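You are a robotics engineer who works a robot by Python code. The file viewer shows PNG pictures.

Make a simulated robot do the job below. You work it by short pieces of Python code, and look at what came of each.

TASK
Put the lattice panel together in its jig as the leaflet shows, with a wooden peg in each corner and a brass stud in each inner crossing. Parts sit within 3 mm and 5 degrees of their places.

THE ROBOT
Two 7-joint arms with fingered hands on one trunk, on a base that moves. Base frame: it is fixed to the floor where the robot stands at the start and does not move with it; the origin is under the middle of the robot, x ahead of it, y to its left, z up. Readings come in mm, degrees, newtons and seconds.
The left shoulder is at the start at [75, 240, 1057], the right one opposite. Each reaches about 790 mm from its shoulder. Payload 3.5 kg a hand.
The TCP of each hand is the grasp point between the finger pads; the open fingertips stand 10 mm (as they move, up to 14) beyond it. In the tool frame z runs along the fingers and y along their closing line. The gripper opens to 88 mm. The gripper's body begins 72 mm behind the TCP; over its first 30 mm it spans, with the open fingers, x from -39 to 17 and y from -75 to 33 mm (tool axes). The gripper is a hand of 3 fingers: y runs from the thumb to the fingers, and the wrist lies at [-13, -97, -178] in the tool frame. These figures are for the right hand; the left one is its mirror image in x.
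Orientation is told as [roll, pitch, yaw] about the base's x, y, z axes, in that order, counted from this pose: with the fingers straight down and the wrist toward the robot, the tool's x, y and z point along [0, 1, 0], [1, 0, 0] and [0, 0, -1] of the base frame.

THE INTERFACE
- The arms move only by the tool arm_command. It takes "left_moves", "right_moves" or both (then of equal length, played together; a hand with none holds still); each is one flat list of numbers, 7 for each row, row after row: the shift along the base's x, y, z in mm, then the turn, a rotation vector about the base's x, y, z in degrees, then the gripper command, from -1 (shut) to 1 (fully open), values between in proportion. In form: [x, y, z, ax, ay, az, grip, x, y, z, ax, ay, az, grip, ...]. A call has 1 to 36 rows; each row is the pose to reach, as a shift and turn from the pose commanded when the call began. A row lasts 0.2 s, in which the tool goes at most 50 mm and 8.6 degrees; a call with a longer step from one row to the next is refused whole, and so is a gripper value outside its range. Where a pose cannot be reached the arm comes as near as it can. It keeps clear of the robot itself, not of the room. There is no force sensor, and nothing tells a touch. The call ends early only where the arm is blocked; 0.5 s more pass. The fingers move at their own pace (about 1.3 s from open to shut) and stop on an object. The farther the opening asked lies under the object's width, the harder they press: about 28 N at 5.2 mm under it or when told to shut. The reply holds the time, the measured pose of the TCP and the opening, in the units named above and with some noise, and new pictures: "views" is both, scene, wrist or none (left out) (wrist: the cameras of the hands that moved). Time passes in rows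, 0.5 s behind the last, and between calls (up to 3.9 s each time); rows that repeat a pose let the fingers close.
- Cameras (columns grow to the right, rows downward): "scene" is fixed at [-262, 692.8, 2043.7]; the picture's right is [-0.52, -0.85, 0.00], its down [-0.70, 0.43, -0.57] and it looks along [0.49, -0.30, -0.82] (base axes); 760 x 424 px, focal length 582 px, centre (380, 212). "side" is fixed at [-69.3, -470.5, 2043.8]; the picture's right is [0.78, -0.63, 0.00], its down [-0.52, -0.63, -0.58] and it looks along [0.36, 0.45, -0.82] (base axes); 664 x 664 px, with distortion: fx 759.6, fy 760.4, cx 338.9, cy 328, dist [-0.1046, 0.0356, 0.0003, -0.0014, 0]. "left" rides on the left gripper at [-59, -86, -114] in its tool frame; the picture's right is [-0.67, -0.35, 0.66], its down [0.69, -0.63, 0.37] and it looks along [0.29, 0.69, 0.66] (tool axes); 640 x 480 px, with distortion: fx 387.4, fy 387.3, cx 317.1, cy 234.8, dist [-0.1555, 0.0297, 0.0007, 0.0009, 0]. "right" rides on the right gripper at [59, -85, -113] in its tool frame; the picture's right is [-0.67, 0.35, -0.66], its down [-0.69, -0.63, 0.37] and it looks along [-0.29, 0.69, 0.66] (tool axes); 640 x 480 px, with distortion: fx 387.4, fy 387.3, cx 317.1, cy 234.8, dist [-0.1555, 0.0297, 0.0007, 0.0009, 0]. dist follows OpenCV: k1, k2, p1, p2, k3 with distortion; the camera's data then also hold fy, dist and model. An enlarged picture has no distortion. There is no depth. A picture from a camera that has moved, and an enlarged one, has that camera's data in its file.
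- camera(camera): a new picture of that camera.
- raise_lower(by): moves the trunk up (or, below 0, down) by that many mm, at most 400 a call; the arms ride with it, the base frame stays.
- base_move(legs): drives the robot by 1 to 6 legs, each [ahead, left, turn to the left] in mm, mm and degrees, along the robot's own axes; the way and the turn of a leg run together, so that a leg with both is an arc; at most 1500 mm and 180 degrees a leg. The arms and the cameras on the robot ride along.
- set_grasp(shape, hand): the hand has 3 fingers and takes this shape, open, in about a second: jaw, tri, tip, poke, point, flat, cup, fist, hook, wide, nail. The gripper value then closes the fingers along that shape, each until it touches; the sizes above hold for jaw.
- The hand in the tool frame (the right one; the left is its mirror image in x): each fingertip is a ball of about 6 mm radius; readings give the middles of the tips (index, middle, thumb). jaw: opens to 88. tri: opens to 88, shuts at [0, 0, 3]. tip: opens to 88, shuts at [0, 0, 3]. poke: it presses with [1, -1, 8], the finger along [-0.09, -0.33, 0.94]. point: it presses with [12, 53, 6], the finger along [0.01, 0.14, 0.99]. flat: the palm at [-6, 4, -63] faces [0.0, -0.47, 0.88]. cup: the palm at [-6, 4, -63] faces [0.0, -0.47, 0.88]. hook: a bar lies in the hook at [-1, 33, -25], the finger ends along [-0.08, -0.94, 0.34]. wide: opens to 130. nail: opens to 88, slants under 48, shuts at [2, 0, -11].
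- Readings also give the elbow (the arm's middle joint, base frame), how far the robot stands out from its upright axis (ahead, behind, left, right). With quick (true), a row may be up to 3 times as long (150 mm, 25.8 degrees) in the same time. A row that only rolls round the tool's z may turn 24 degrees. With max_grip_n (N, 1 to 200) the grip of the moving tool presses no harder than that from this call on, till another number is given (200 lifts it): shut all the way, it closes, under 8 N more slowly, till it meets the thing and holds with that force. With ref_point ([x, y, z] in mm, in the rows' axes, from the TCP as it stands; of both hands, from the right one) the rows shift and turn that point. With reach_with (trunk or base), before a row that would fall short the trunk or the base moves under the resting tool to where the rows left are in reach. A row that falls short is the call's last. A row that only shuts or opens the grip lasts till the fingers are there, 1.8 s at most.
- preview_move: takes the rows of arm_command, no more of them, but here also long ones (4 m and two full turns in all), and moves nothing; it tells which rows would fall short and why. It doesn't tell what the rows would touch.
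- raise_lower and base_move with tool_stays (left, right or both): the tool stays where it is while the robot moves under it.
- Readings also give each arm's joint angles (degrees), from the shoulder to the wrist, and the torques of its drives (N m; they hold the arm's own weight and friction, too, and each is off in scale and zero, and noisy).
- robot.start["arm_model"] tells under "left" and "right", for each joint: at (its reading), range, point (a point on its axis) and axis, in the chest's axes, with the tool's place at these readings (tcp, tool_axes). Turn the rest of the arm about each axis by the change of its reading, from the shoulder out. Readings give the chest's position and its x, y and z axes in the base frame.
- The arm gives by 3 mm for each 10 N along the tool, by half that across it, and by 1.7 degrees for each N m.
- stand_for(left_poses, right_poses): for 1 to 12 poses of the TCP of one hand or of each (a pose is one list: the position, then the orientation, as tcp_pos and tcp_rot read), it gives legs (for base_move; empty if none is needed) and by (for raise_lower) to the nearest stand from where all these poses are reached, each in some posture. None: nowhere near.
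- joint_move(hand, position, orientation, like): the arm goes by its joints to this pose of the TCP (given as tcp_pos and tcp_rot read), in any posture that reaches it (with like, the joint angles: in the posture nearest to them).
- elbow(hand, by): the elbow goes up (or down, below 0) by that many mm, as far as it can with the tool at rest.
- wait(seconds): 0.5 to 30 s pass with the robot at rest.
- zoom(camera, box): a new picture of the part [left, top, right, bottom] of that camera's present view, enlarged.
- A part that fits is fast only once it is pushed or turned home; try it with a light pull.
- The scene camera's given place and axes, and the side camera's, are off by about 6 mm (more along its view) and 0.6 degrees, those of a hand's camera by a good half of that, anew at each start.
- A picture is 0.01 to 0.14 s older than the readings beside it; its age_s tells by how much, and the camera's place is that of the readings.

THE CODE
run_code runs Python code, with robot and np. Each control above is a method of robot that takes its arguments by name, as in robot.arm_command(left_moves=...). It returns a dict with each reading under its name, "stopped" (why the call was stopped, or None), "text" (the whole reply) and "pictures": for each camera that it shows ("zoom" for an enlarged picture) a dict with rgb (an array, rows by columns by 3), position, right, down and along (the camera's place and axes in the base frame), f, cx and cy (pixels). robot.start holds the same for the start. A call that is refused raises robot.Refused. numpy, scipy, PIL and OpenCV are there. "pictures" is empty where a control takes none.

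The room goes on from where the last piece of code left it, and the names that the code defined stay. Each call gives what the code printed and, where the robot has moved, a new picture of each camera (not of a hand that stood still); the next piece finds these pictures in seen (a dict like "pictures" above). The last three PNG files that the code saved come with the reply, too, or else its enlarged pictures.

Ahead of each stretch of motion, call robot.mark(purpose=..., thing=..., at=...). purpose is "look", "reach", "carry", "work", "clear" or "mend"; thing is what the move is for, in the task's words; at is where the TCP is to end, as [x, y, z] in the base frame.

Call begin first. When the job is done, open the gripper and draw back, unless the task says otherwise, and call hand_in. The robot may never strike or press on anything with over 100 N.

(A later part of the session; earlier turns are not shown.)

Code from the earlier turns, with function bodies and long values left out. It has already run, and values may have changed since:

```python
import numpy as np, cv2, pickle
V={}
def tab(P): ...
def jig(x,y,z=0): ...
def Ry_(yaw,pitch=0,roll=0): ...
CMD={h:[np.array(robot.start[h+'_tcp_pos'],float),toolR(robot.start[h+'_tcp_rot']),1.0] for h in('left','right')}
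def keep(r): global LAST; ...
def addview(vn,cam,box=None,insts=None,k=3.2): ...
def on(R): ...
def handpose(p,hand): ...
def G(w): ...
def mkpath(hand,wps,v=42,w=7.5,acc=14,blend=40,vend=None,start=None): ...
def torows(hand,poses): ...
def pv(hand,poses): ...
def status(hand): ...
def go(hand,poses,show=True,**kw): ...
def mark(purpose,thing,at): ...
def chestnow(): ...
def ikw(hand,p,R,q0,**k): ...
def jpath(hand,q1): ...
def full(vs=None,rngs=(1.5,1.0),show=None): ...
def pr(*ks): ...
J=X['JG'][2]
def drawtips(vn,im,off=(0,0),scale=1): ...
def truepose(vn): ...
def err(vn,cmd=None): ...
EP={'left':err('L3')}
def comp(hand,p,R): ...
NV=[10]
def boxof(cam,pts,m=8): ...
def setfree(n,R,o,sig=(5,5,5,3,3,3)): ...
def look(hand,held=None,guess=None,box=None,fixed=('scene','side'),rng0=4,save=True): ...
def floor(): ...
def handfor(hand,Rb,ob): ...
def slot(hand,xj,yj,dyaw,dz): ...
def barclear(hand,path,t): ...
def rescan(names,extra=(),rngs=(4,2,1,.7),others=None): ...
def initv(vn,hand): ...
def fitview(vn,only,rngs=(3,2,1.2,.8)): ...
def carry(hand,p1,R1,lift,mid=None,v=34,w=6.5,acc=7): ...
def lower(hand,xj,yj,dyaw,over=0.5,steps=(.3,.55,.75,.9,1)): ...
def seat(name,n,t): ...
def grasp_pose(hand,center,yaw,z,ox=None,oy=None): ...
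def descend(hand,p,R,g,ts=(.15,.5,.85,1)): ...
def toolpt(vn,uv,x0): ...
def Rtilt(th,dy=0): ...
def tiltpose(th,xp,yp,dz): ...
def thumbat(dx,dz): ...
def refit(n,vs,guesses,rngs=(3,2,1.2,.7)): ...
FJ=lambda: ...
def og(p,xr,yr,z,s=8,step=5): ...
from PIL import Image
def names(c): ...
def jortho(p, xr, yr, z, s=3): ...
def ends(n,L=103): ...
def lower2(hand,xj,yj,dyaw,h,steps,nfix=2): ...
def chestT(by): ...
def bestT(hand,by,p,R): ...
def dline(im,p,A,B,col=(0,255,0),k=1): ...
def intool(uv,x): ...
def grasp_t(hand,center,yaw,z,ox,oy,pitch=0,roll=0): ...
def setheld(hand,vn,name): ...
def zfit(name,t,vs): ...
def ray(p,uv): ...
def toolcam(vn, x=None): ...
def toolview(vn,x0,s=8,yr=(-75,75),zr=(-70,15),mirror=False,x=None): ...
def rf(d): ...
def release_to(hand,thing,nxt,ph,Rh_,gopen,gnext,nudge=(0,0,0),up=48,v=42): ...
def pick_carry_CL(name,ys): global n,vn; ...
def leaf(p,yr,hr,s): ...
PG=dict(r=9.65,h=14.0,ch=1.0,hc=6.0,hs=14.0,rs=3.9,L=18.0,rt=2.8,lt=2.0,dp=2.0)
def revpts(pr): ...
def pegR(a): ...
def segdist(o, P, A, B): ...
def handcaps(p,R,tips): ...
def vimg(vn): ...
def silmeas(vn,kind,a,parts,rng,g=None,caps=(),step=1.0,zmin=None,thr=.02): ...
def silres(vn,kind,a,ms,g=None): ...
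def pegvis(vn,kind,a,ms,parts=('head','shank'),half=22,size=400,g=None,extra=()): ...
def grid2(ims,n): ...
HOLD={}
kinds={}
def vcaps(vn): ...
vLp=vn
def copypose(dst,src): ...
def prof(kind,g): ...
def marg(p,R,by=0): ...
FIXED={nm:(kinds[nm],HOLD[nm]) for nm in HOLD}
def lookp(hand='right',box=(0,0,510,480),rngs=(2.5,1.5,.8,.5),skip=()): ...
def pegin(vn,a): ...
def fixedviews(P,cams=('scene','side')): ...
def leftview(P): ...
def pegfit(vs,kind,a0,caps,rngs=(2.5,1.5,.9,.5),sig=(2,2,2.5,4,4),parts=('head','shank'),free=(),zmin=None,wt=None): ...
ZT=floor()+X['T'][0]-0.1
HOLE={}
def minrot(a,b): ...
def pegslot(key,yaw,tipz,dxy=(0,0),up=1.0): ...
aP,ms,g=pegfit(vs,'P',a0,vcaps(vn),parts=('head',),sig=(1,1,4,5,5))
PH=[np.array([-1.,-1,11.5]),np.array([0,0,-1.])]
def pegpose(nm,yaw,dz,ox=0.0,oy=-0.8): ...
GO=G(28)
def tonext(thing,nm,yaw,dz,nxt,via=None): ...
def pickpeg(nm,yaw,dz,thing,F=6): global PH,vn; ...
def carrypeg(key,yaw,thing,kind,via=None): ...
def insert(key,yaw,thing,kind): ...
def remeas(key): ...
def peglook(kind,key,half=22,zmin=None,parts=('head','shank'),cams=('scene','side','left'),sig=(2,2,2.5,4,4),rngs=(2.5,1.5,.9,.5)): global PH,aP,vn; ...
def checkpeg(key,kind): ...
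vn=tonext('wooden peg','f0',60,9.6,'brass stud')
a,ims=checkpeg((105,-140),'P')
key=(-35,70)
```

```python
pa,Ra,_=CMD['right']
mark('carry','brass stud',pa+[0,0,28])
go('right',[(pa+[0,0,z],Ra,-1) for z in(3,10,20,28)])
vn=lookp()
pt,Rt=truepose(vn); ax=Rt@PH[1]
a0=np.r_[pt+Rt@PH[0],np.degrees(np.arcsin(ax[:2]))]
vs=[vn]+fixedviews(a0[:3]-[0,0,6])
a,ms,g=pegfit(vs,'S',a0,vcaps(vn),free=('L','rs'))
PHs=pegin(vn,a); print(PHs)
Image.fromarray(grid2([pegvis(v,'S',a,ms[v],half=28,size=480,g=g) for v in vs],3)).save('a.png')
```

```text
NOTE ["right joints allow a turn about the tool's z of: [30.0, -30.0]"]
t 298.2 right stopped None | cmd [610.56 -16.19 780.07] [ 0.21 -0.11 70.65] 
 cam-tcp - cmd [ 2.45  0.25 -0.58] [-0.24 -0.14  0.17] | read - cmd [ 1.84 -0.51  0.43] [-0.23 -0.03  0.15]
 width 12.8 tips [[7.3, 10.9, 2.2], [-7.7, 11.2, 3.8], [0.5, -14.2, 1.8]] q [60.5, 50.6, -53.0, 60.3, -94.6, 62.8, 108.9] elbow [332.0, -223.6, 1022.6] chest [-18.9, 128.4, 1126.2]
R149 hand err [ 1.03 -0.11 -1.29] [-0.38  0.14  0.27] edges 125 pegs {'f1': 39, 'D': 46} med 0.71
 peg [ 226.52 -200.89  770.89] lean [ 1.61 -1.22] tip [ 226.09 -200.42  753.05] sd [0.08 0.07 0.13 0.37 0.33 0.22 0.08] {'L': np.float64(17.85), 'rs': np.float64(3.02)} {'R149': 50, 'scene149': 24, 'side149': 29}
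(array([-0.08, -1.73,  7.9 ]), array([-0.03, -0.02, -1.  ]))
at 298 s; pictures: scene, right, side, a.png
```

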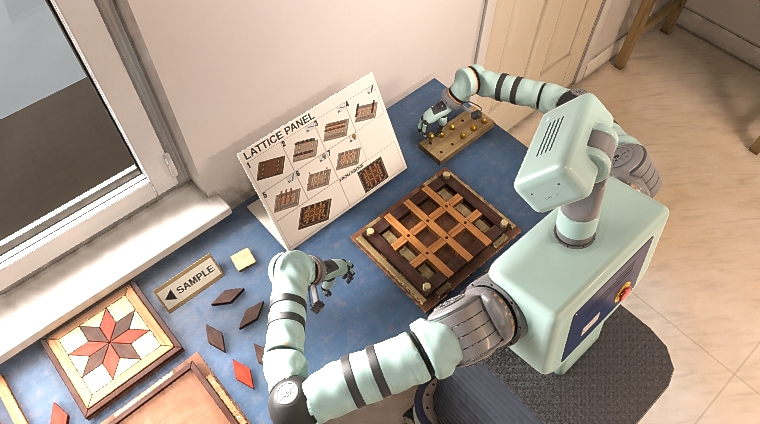

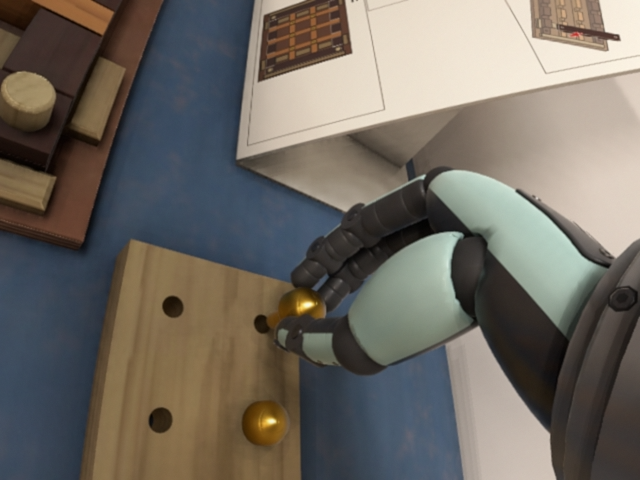

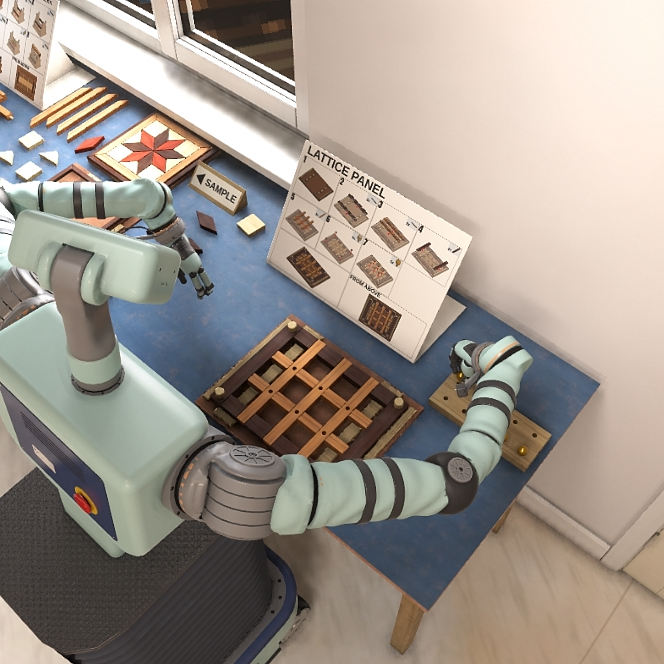

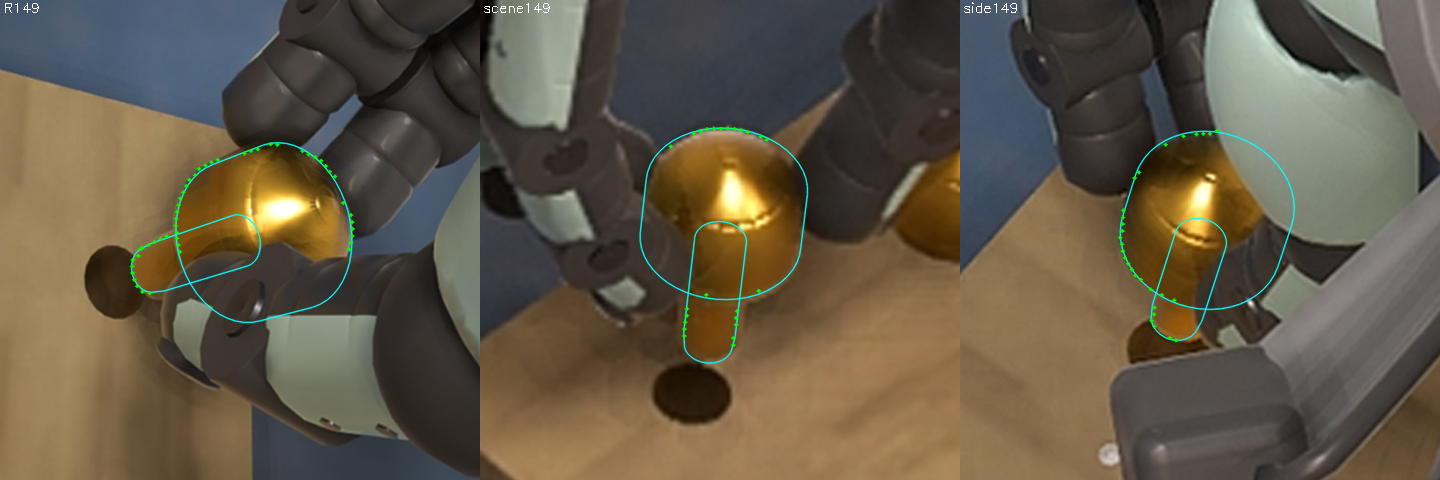

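```python
PG['rs']=3.1; PG['rt']=2.6; PG['L']=17.8; PH=list(PHs)
pa,Ra,_=CMD['right']; zc=803
EP['right']=(np.array([1.0,.2,.9]),np.array([0,.1,.1]))
yaw=102
p1,R1=pegslot(key,yaw,4.5,up=.5)
wp=[(np.r_[pa[:2],zc],Ra,-1,14),(np.r_[jig(135,-130,0)[:2],zc],Ry_(J+70),-1,60),(np.r_[p1[:2],zc],R1,-1,14),(p1+[0,0,1.2],R1,-1)]
path=mkpath('right',wp,v=42,acc=11)+[(p1,R1,-1)]
ok=pv('right',path); print(ok,len(path)); print(np.array([tab(p[0]) for p in path]).round(0))
assert ok=='every row is in reach'
mark('carry','brass stud',p1)
go('right',path)
d=peglook('S',key,half=26)
```

```text
every row is in reach 15
[[ 226. -199.  787.]
 [ 221. -195.  801.]
 [ 200. -179.  803.]
 [ 171. -157.  803.]
 [ 141. -131.  803.]
 [ 113. -103.  803.]
 [  87.  -73.  803.]
 [  61.  -43.  803.]
 [  35.  -12.  803.]
 [   9.   18.  803.]
 [ -14.   45.  803.]
 [ -30.   65.  802.]
 [ -36.   71.  791.]
 [ -36.   71.  785.]
 [ -36.   71.  783.]]
NOTE ["right joints allow a turn about the tool's z of: [30.0, -230.0]"]
t 302.2 right stopped None | cmd [303.48 201.62 783.45] [ -0.94   0.5  112.41] 
 cam-tcp - cmd [2.1  1.73 0.19] [-0.09  0.1  -0.08] | read - cmd [ 0.62 -0.02 -0.55] [-0.01  0.04 -0.31]
 width 11.4 tips [[7.9, 10.1, 2.0], [-7.7, 11.2, 3.8], [1.3, -14.0, 2.9]] q [61.9, 39.3, -70.7, 111.6, -122.9, 62.4, 139.1] elbow [338.2, -172.0, 992.2] chest [-19.1, 129.4, 1125.9]
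R150 hand err [0.81 0.73 0.34] [-0.08  0.01 -0.18] edges 567 pegs {'A': 33, 'C': 18} med 0.72
 hole in hand view [0.01 0.28] 4.29 0.042
 peg [-34.36  70.27 775.65] lean [-0.05  1.43] tip [-34.43  69.83 757.86] sd [0.04 0.08 0.09 0.24 0.31] {} {'R150': 38, 'scene150': 10, 'side150': 26, 'LP150': 18}
 in hand [-0.26 -1.18  8.15] [-0.02  0.01 -1.  ] | tip-hole [0.08 0.33 3.69] head-hole [ 0.06  0.77 21.48]
at 302 s; pictures: scene, right, side, b.png
```

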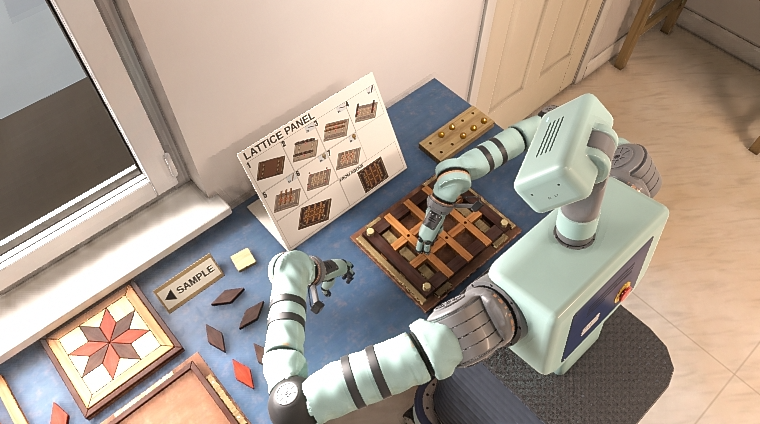

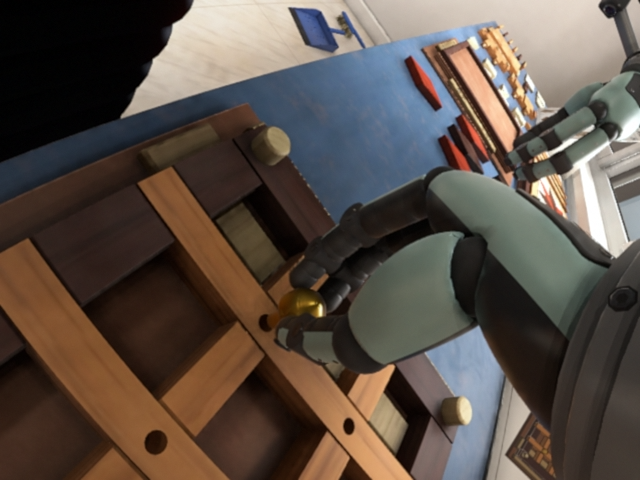

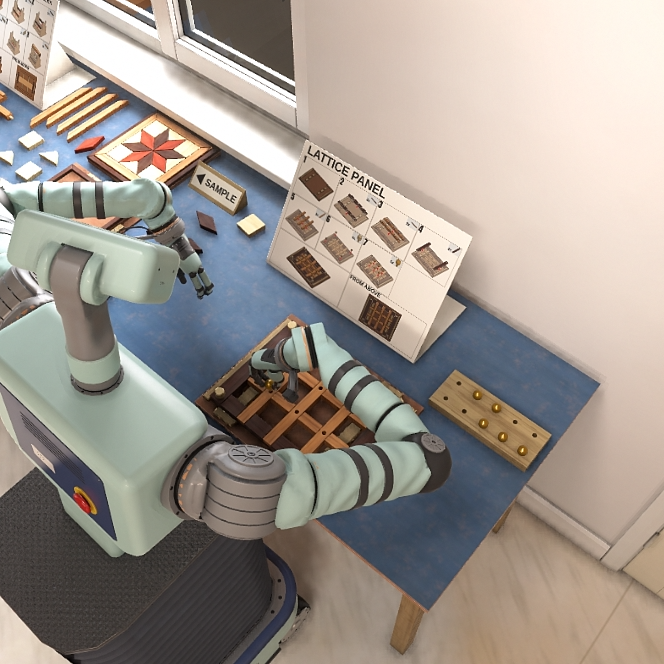

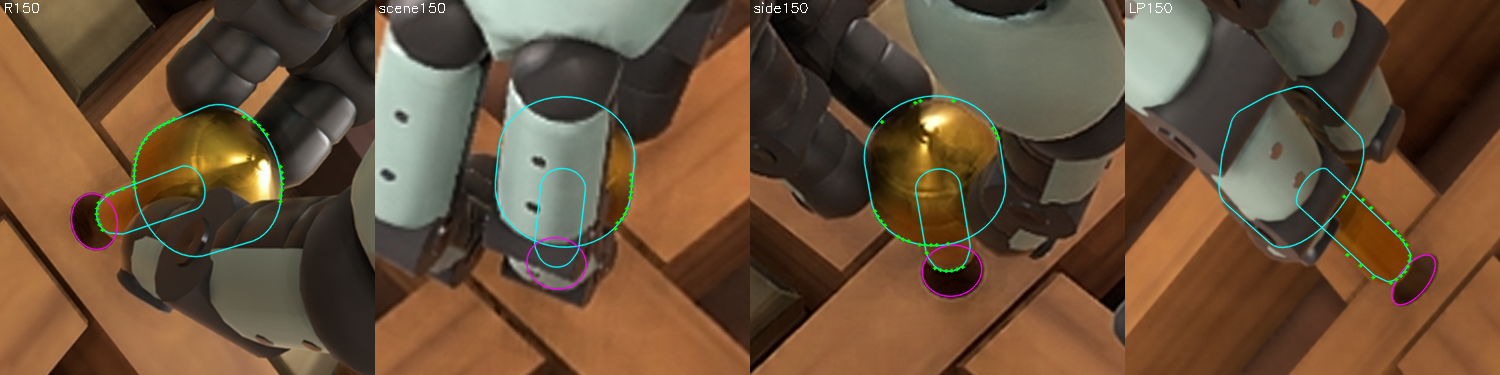

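```python
def insertS(key,yaw,thing='brass stud',kind='S',zs=(2.6,.6,-3.0)):
    path=[pegslot(key,yaw,z,up=.7)+(-1,) for z in zs]
    mark('carry',thing,path[-1][0]+[0,0,-15])
    go('right',path,show=False)
    z0=PH[0][2]
    d=peglook(kind,key,zmin=ZT+.3,rngs=(2,1.3,.9,.5),sig=(1.5,1.5,2.5,2,2))
    if d[2]>-1.8 or abs(PH[0][2]-z0)>1.3 or np.hypot(*d[:2])>1.8: print('NOT IN'); return False
    pa,Ra,_=CMD['right']; h=aP[2]-ZT; dxy=-.6*(aP[:2]-HOLE[key][:2])
    path=[(pa+np.r_[dxy,-(h+.2)*t],Ra,-1) for t in(.18,.48,.78,.95,1)]
    go('right',path)
    d=peglook(kind,key,zmin=ZT-1,parts=('head',),rngs=(3,1.5,.9,.5),sig=(1,1,4,2,2))
    return aP[2]-ZT<1.8
print(insertS(key,yaw))
```

```text
NOTE ["right joints allow a turn about the tool's z of: [30.0, -240.0]"]
R151 hand err [1.29 0.12 0.54] [-0.06  0.04 -0.03] edges 557 pegs {'A': 32, 'C': 17} med 0.68
 peg [-34.04  69.03 769.37] lean [ 2.59 -0.99] tip [-34.78  69.47 751.6 ] sd [0.05 0.12 0.11 0.44 0.77] {} {'R151': 31, 'scene151': 11, 'side151': 21, 'LP151': 11}
 in hand [-0.2  -1.35  7.94] [-0.05 -0.02 -1.  ] | tip-hole [-0.21 -0.08 -2.58] head-hole [ 0.6  -0.39 15.2 ]
NOTE ["right joints allow a turn about the tool's z of: [30.0, -230.0]"]
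t 304.1 right stopped None | cmd [303.2  201.04 761.39] [ -1.02  -0.61 112.69] 
 cam-tcp - cmd [1.99 1.35 2.22] [-0.04 -0.    0.07] | read - cmd [2.9  0.36 1.11] [ 0.02 -0.08 -0.09]
 width 12.3 tips [[6.8, 9.5, 3.1], [-7.7, 11.2, 3.8], [-0.1, -13.6, 2.0]] q [59.2, 38.6, -71.2, 109.1, -122.4, 59.7, 136.0] elbow [328.9, -171.5, 975.4] chest [-19.2, 129.4, 1125.9]
R152 hand err [0.63 0.8  1.23] [-0.08  0.02  0.02] edges 526 pegs {'A': 33, 'C': 18} med 0.71
 peg [-34.61  70.21 753.47] lean [8.13 3.3 ] tip [-37.27  69.66 735.87] sd [0.09 0.12 0.12 1.22 1.  ] {} {'R152': 23, 'scene152': 11, 'side152': 16, 'LP152': 3}
 in hand [-0.46 -1.32  9.15] [-0.17  0.01 -0.99] | tip-hole [ -2.69  -0.35 -18.3 ] head-hole [-0.17  0.67 -0.71]
True
at 304 s; pictures: scene, right, side, b.png
```

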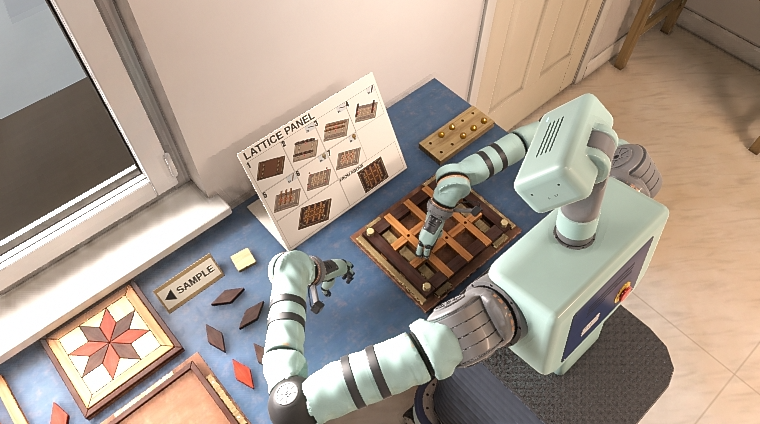

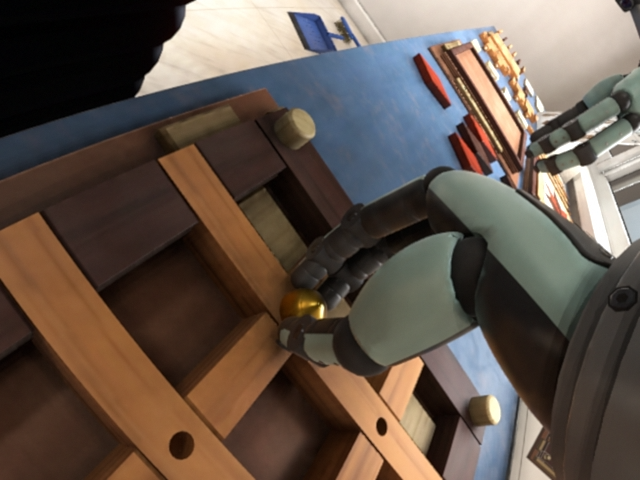

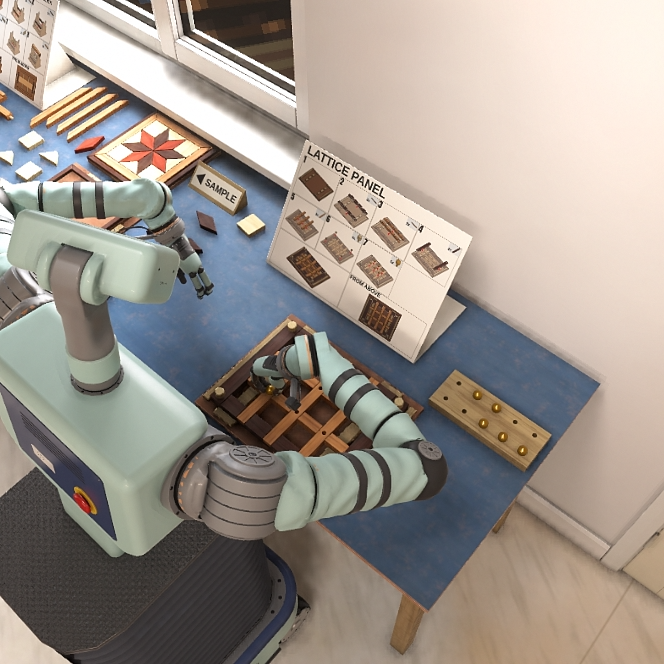

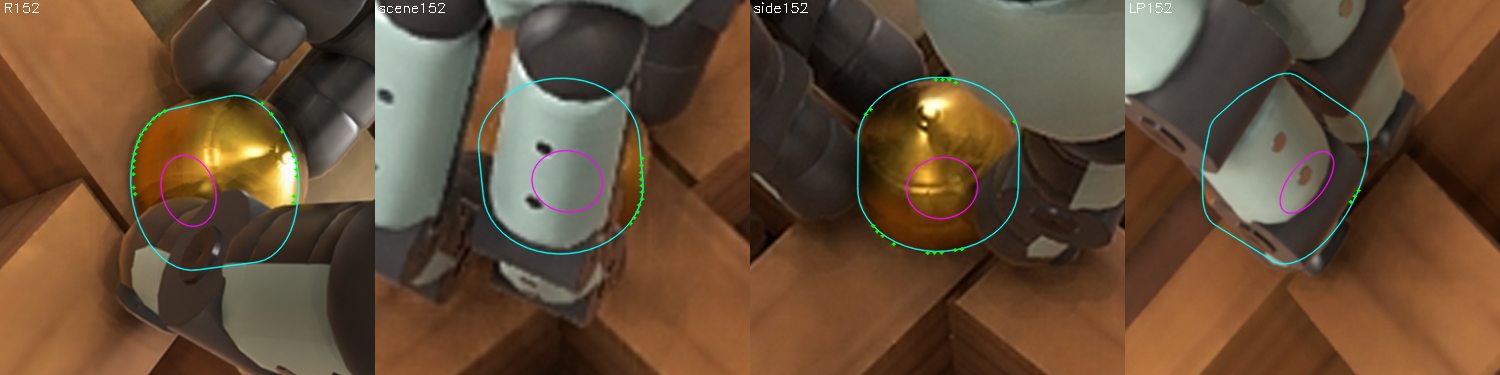

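```python
vn=tonext('brass stud','f1',58,9.8,'brass stud',via=(jig(135,-135,797),Ry_(J+68),GO,60))
a,ims=checkpeg(key,'S')
ims.append(pegvis(vn,'S',HOLD['f1'],V[vn]['ms'].get('f1',[]),['head'],half=30,size=330))
Image.fromarray(grid2(ims,4)).save('a.png')
```

```text
NOTE ["right joints allow a turn about the tool's z of: [30.0, -230.0]"]
every row is in reach 16
NOTE ["right joints allow a turn about the tool's z of: [30.0, -20.0]"]
t 309.6 right stopped None | cmd [618.29 -60.34 768.92] [-0.06 -0.13 68.36] 
 cam-tcp - cmd [0.06 0.94 0.53] [-0.06  0.23 -0.02] | read - cmd [-0.39 -1.06  0.58] [-0.06  0.19 -0.06]
 width 26.9 tips [[7.7, 19.9, 2.7], [-7.8, 20.1, 2.5], [0.1, -19.3, 3.0]] q [58.4, 52.2, -51.7, 55.4, -91.1, 63.5, 102.7] elbow [324.7, -235.4, 1020.4] chest [-18.1, 128.8, 1125.8]
R153 hand err [ 0.17  0.01 -0.19] [-0.29  0.47 -0.02] edges 94 pegs {'n2': 32, 'f1': 20, 'f2': 44, 'D': 41} med 0.53
peg in tool [-1.64 -0.07 25.  ]
 peg [-35.04  69.07 753.85] lean [-1.27  1.8 ] tip [-34.76  68.45 736.06] sd [0.07 0.09 0.08 0.74 0.91] {} {'scene154': 36, 'side154': 42, 'LP154': 59}
 seated? (-35, 70) [-0.39 -0.52 -0.32]
at 310 s; pictures: scene, right, side, a.png
```

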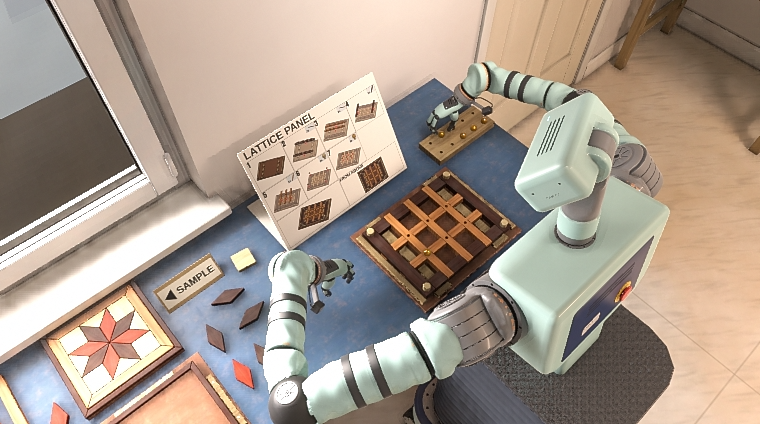

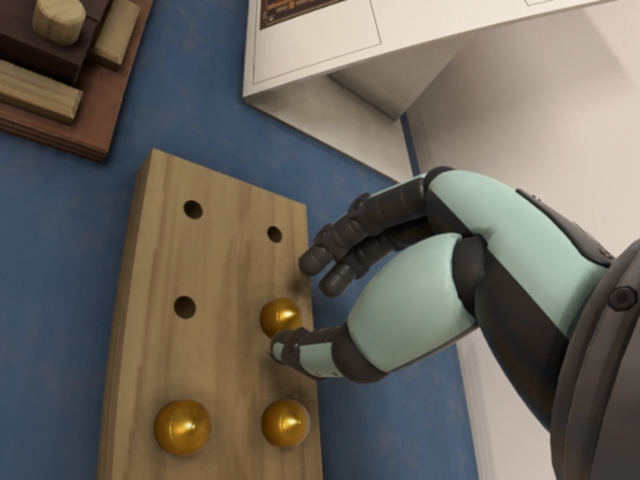

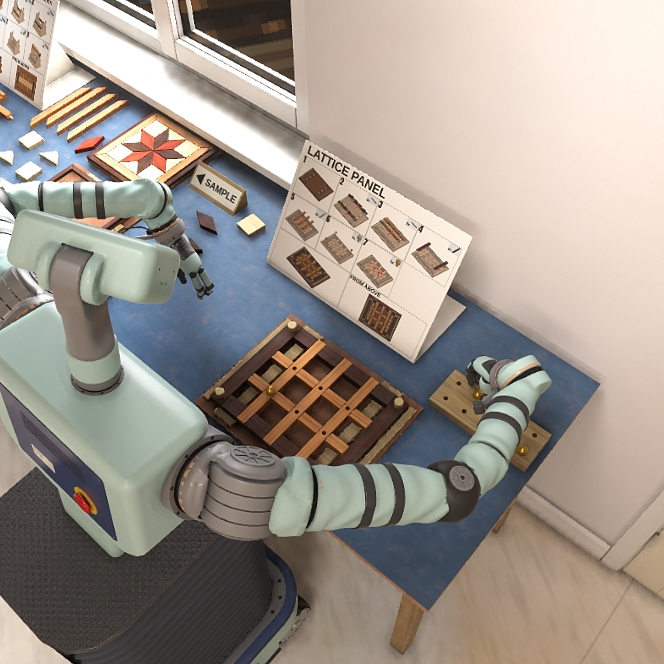

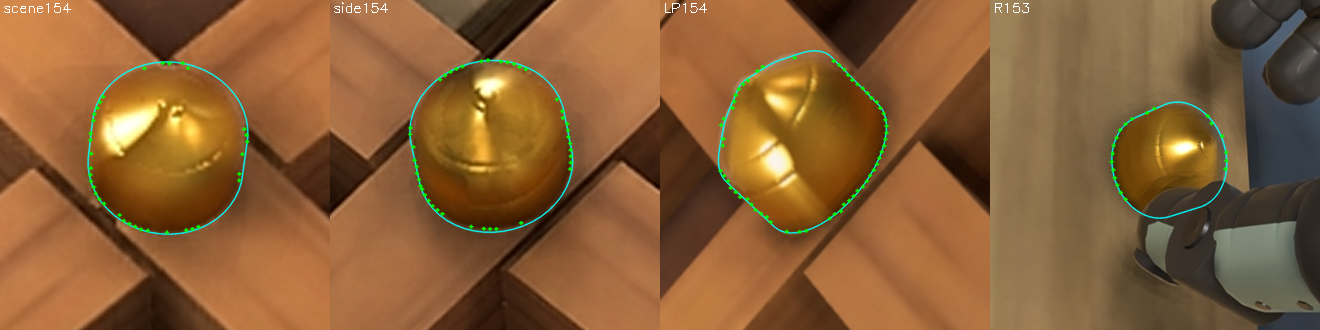

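```python
FIXED['E']=('S',np.r_[a[:2],ZT,0,0])
key=(35,70); remeas(key)
pickpeg('f1',58,9.8,'brass stud',F=6)
print(np.linalg.norm(PH[0][:2]-[0,-1.3]))
if np.linalg.norm(PH[0][:2]-[0,-1.3])<1.8 and 7<PH[0][2]<10.3:
    PH[1]=np.array([-.03,0,-1.]); PH[1]/=np.linalg.norm(PH[1])
    yaw=92; d=carrypeg(key,yaw,'brass stud','S',via=(jig(145,-130,0),Ry_(J+68)))
```

```text
hole scene155 [0.05 0.09] 4.16 0.043 True
 hole side155 [ 0.1 -0.1] 4.24 0.037 True
NOTE ["right joints allow a turn about the tool's z of: [30.0, -20.0]"]
t 312.1 right stopped None | cmd [619.91 -60.35 753.71] [-0.33 -0.44 68.53] 
 cam-tcp - cmd [ 3.29 -0.22  0.52] [-0.04 -0.04 -0.18] | read - cmd [ 1.79 -1.65 -1.01] [-0.19 -0.11 -0.14]
 width 12.9 tips [[7.0, 13.9, 3.0], [-8.4, 12.0, 3.7], [-0.2, -11.9, 2.4]] q [58.0, 49.9, -51.4, 51.6, -90.3, 62.5, 99.6] elbow [327.2, -226.5, 1016.5] chest [-18.2, 128.7, 1125.8]
R156 hand err [ 1.25 -1.06 -0.45] [-0.17  0.14 -0.15] edges 78 pegs {'n2': 33, 'f2': 41, 'D': 15} med 0.61
 peg [ 227.48 -243.99  744.31] lean [0.5  1.57] tip [ 227.24 -244.44  726.52] sd [0.07 0.08 0.06 0.59 0.67] {} {'R156': 31, 'scene156': 25, 'side156': 23, 'LP156': 30}
 in hand [1.7  0.61 8.94] [-0.    0.03 -1.  ]
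2.553215314077854
at 312 s; pictures: scene, right, side, a.png
```

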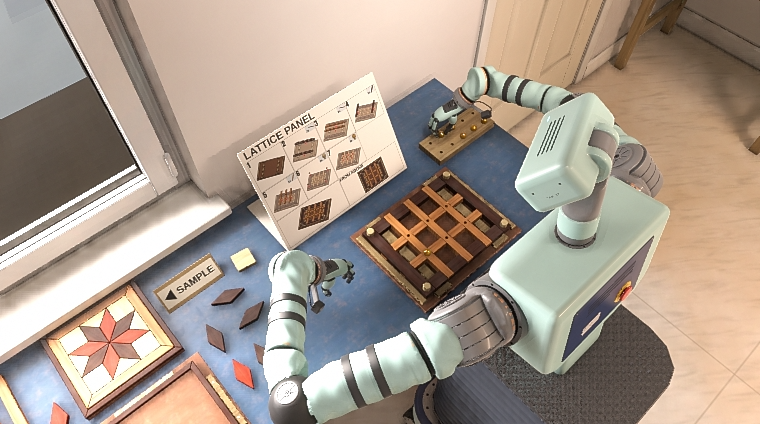

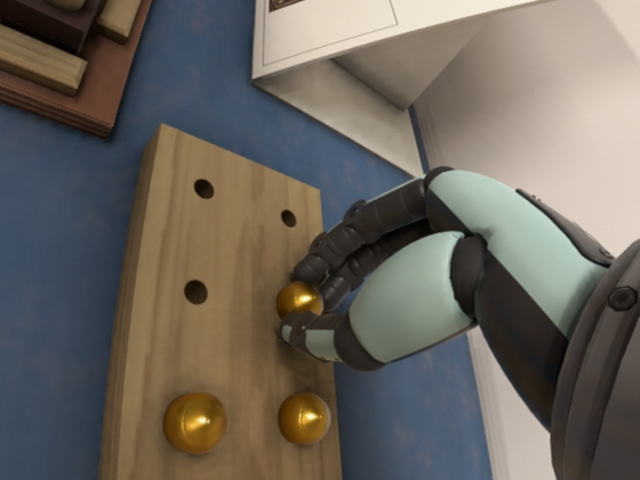

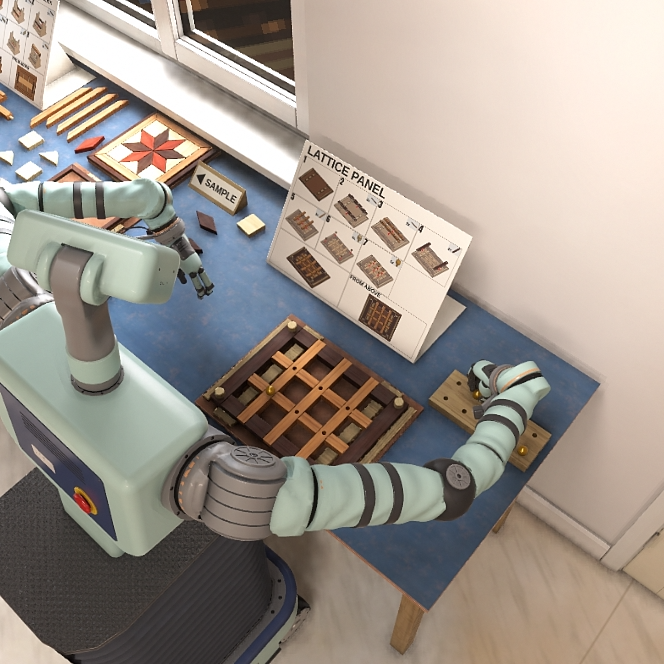

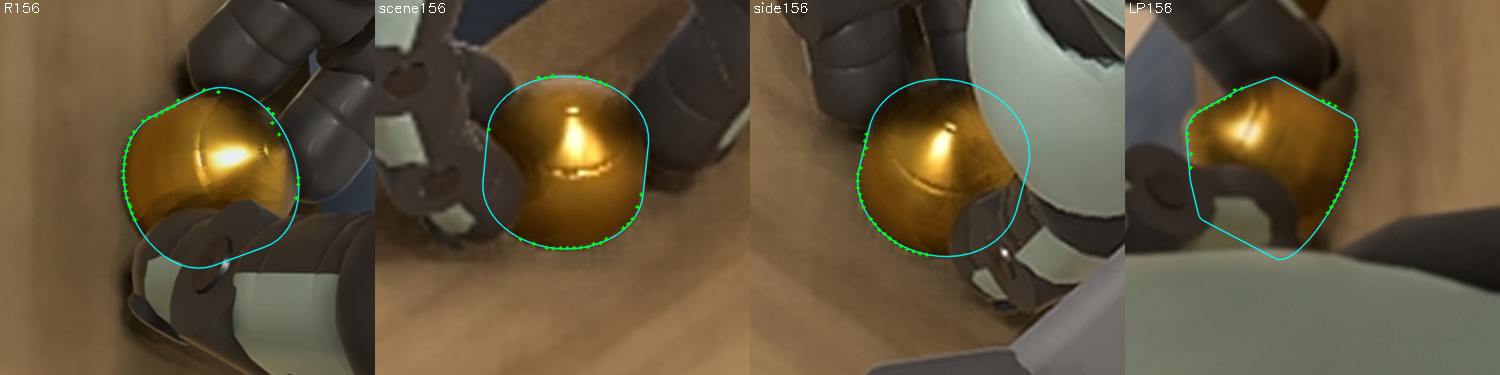

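```python
def liftlook(kind='S'):
    global PH,vn
    pa,Ra,_=CMD['right']
    mark('carry','brass stud',pa+[0,0,28])
    go('right',[(pa+[0,0,z],Ra,-1) for z in(3,10,20,28)])
    vn=lookp()
    pt,Rt=truepose(vn); ax=Rt@PH[1]
    a0=np.r_[pt+Rt@PH[0],np.degrees(np.arcsin(ax[:2]))]
    vs=[vn]+fixedviews(a0[:3]-[0,0,6])+[leftview(a0[:3]-[0,0,6])]
    a,ms,g=pegfit(vs,kind,a0,vcaps(vn)+[(A_,B_,r+3) for A_,B_,r in vcaps(vLp)])
    PH=list(pegin(vn,a)); print(PH)
    Image.fromarray(grid2([pegvis(v,kind,a,ms[v],half=26,size=375,g=g) for v in vs],4)).save('a.png')
liftlook()
```

```text
NOTE ["right joints allow a turn about the tool's z of: [30.0, -20.0]"]
t 313.4 right stopped None | cmd [619.91 -60.35 781.71] [-0.33 -0.44 68.53] 
 cam-tcp - cmd [ 2.17  0.85 -0.21] [-0.13 -0.08 -0.09] | read - cmd [ 1.19  1.75 -0.21] [-0.06 -0.05 -0.24]
 width 1.9 tips [[7.2, 8.5, 2.9], [-8.9, 6.3, 3.2], [-0.1, -6.1, 1.8]] q [59.1, 53.4, -51.7, 57.0, -91.2, 63.6, 103.7] elbow [323.5, -239.4, 1025.6] chest [-18.1, 128.8, 1125.8]
R157 hand err [0.52 0.69 0.28] [-0.47 -0.1  -0.18] edges 111 pegs {'n2': 35, 'f2': 31, 'D': 50} med 0.68
 peg [ 227.37 -241.33  774.84] lean [-2.74 -1.06] tip [ 228.27 -241.16  757.06] sd [0.14 0.13 0.2  0.32 0.47] {} {'R157': 16, 'scene157': 12, 'side157': 11, 'LP157': 0}
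[array([1.91, 1.48, 7.13]), array([ 0.03, -0.03, -1.  ])]
at 313 s; pictures: scene, right, side, a.png
```

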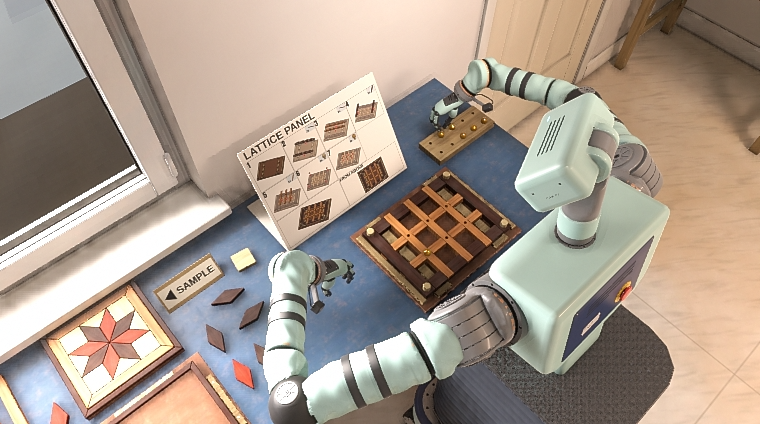

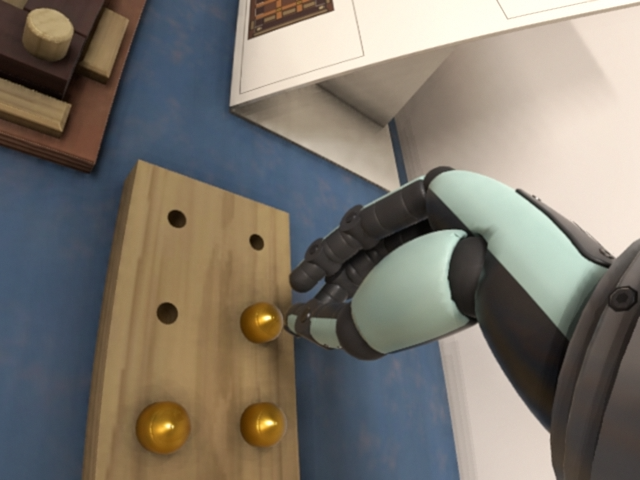

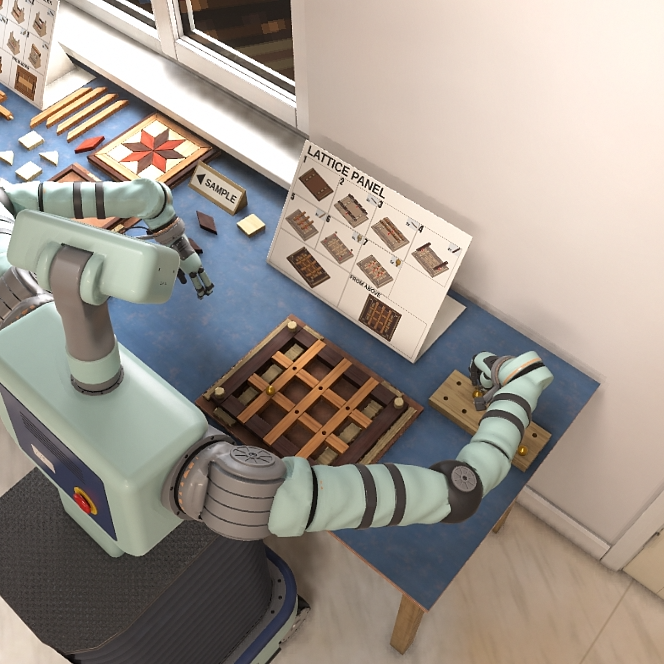

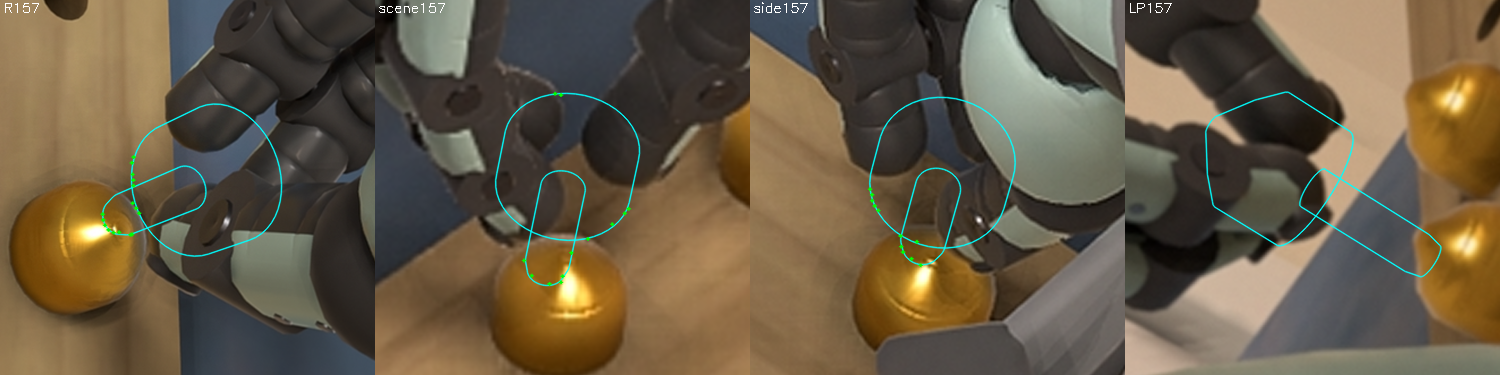

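```python
NV[0]+=1
vs=[vn]+fixedviews(HOLD['f1'][:3]+[0,0,5])+[leftview(HOLD['f1'][:3]+[0,0,5])]
a,ms,g=pegfit(vs,'S',HOLD['f1'],vcaps(vn),parts=('head',),sig=(1,1,.3,.7,.7),rngs=(1.5,.9,.5))
Image.fromarray(grid2([pegvis(v,'S',a,ms[v],['head'],half=22,size=375) for v in vs],4)).save('a.png')
HOLD['f1'][:2]=a[:2]; FIXED['f1']=('S',HOLD['f1'])
EP['right']=(np.array([1.2,-.3,0.]),np.array([-.25,.05,-.1]))
pa,Ra,_=CMD['right']
pg,Rg=pegpose('f1',58,8.7,oy=-1.2)
mark('mend','brass stud',pg)
go('right',[(pa,Ra,GO)]+descend('right',pg,Rg,GO,ts=(.25,.6,.85,.96,1)))
vn=lookp(); print('in tool',pegin(vn,HOLD['f1'])[0])
Image.fromarray(grid2([pegvis(v,'S',HOLD['f1'],V[vn]['ms'].get('f1',[]) if v==vn else [],['head'],half=28,size=375) for v in [vn]+fixedviews(HOLD['f1'][:3])+[leftview(HOLD['f1'][:3])]],4)).save('b.png')
```

```text
peg [ 227.2  -243.88  744.15] lean [-0.22 -0.64] tip [ 227.3  -243.7   726.35] sd [0.05 0.04 0.05 0.45 0.41] {} {'R157': 62, 'scene158': 47, 'side158': 24, 'LP158': 44}
NOTE ["right joints allow a turn about the tool's z of: [30.0, -20.0]"]
t 315.6 right stopped None | cmd [618.8  -58.73 752.42] [ 0.04 -0.25 68.61] 
 cam-tcp - cmd [ 3.37  2.23 -0.28] [ 0.26  0.11 -0.16] | read - cmd [ 2.    0.53 -0.12] [ 0.23  0.18 -0.31]
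 width 27.6 tips [[7.0, 20.0, 4.3], [-7.6, 20.2, 3.0], [0.3, -20.5, 2.2]] q [58.1, 49.6, -51.6, 51.2, -89.9, 62.7, 99.5] elbow [326.0, -223.4, 1013.7] chest [-18.1, 128.8, 1125.8]
R159 hand err [ 1.47  0.53 -0.47] [ 0.15  0.32 -0.2 ] edges 80 pegs {'n2': 32, 'f2': 42, 'D': 19, 'f1': 24} med 0.52
in tool [-0.11 -2.12  8.21]
at 316 s; pictures: scene, right, side, a.png, b.png
```

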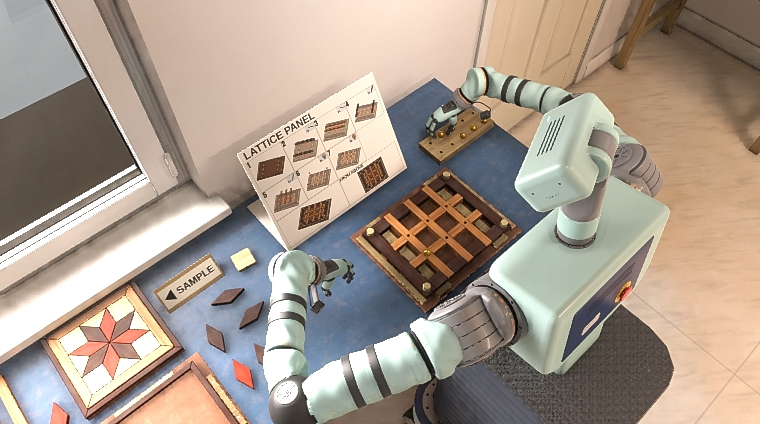

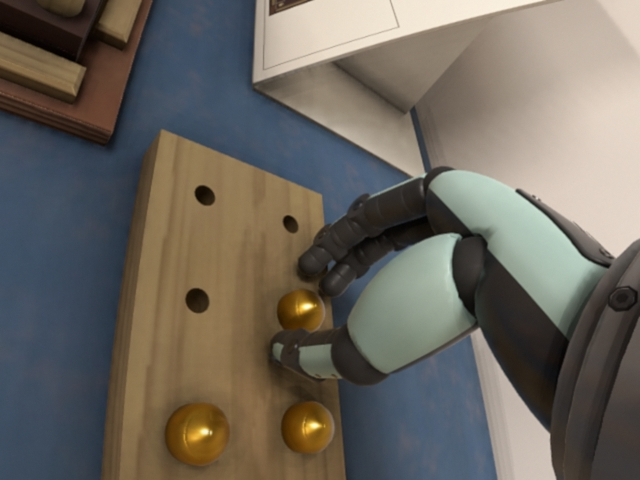

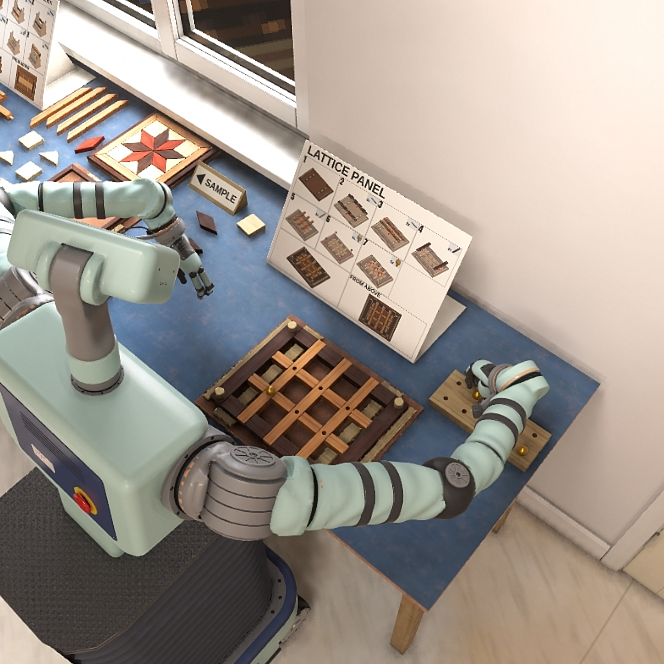

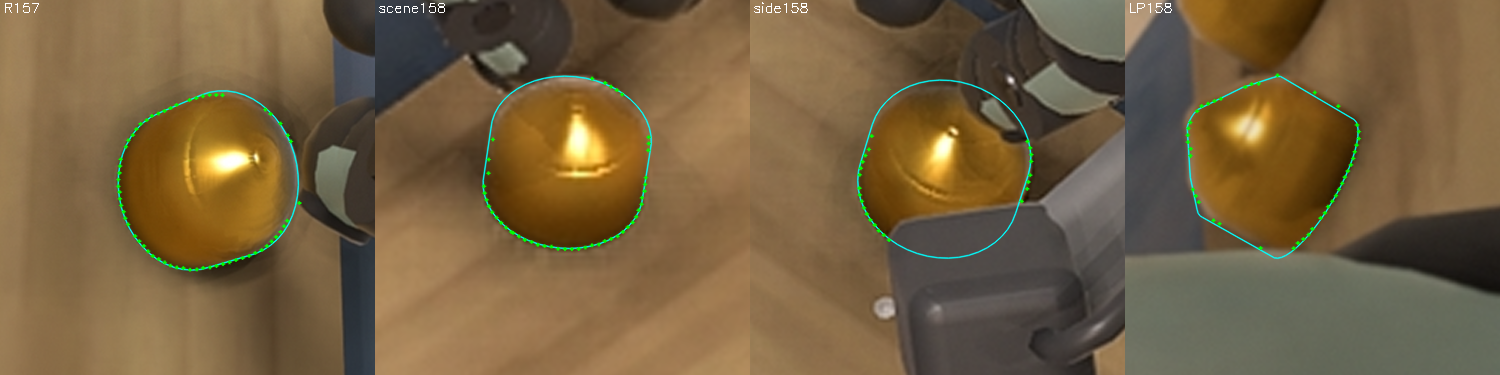

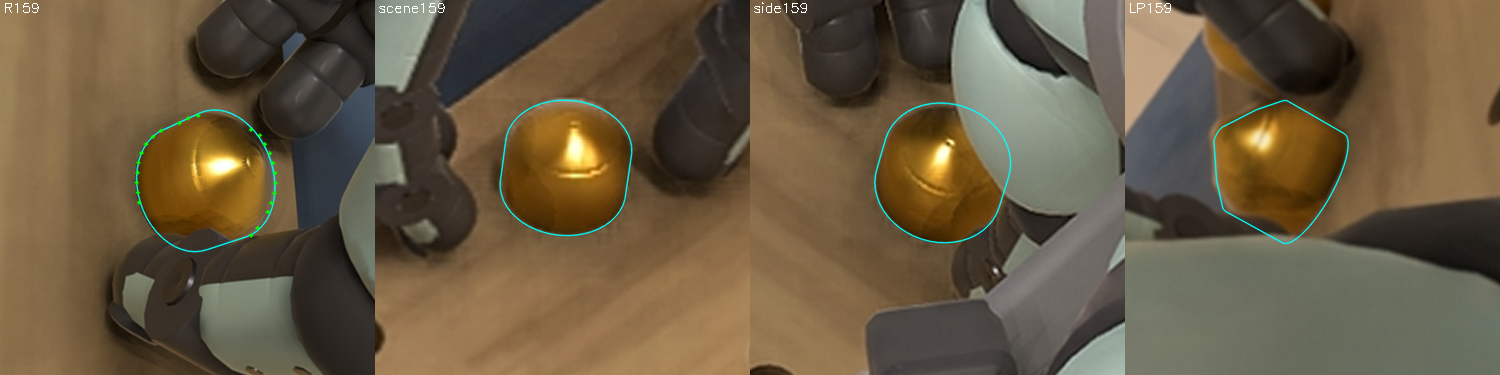

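```python
pa,Ra,_=CMD['right']
mark('reach','brass stud',pa)
go('right',[(pa,Ra,-1)],max_grip_n=6,show=True)
FIXED.pop('f1'); PH=[np.array([-.1,-1.7,8.1]),np.array([0,0,-1.])]
liftlook()
```

```text
NOTE ["right joints allow a turn about the tool's z of: [30.0, -20.0]"]
t 317.1 right stopped None | cmd [618.8  -58.73 752.42] [ 0.04 -0.25 68.61] 
 cam-tcp - cmd [ 3.27  2.12 -0.09] [ 0.26  0.11 -0.15] | read - cmd [ 1.9   0.43 -0.02] [ 0.2   0.09 -0.31]
 width 12.1 tips [[7.2, 10.0, 3.7], [-6.8, 12.2, 2.7], [0.6, -14.5, 1.6]] q [58.1, 49.6, -51.6, 51.2, -89.9, 62.8, 99.5] elbow [326.0, -223.4, 1013.7] chest [-18.2, 128.8, 1125.8]
NOTE ["right joints allow a turn about the tool's z of: [30.0, -20.0]"]
t 318.2 right stopped None | cmd [618.8  -58.73 780.42] [ 0.04 -0.25 68.61] 
 cam-tcp - cmd [2.97 0.93 0.41] [ 0.2   0.07 -0.27] | read - cmd [1.1  1.13 0.38] [ 0.2   0.09 -0.31]
 width 12.3 tips [[7.2, 10.0, 3.7], [-6.8, 12.2, 2.7], [0.6, -14.5, 1.6]] q [59.3, 53.1, -51.9, 56.3, -90.7, 64.0, 103.4] elbow [329.9, -236.4, 1028.0] chest [-18.0, 128.9, 1125.8]
R160 hand err [1.96 0.27 0.09] [-0.11  0.12 -0.3 ] edges 114 pegs {'n2': 36, 'f2': 36, 'D': 51} med 0.73
 peg [ 228.45 -244.35  772.68] lean [1.53 1.36] tip [ 227.91 -244.67  754.89] sd [0.09 0.08 0.12 0.23 0.32] {} {'R160': 45, 'scene160': 29, 'side160': 19, 'LP160': 0}
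[array([-0.84, -1.76,  7.81]), array([-0.01,  0.03, -1.  ])]
at 318 s; pictures: scene, right, side, a.png
```

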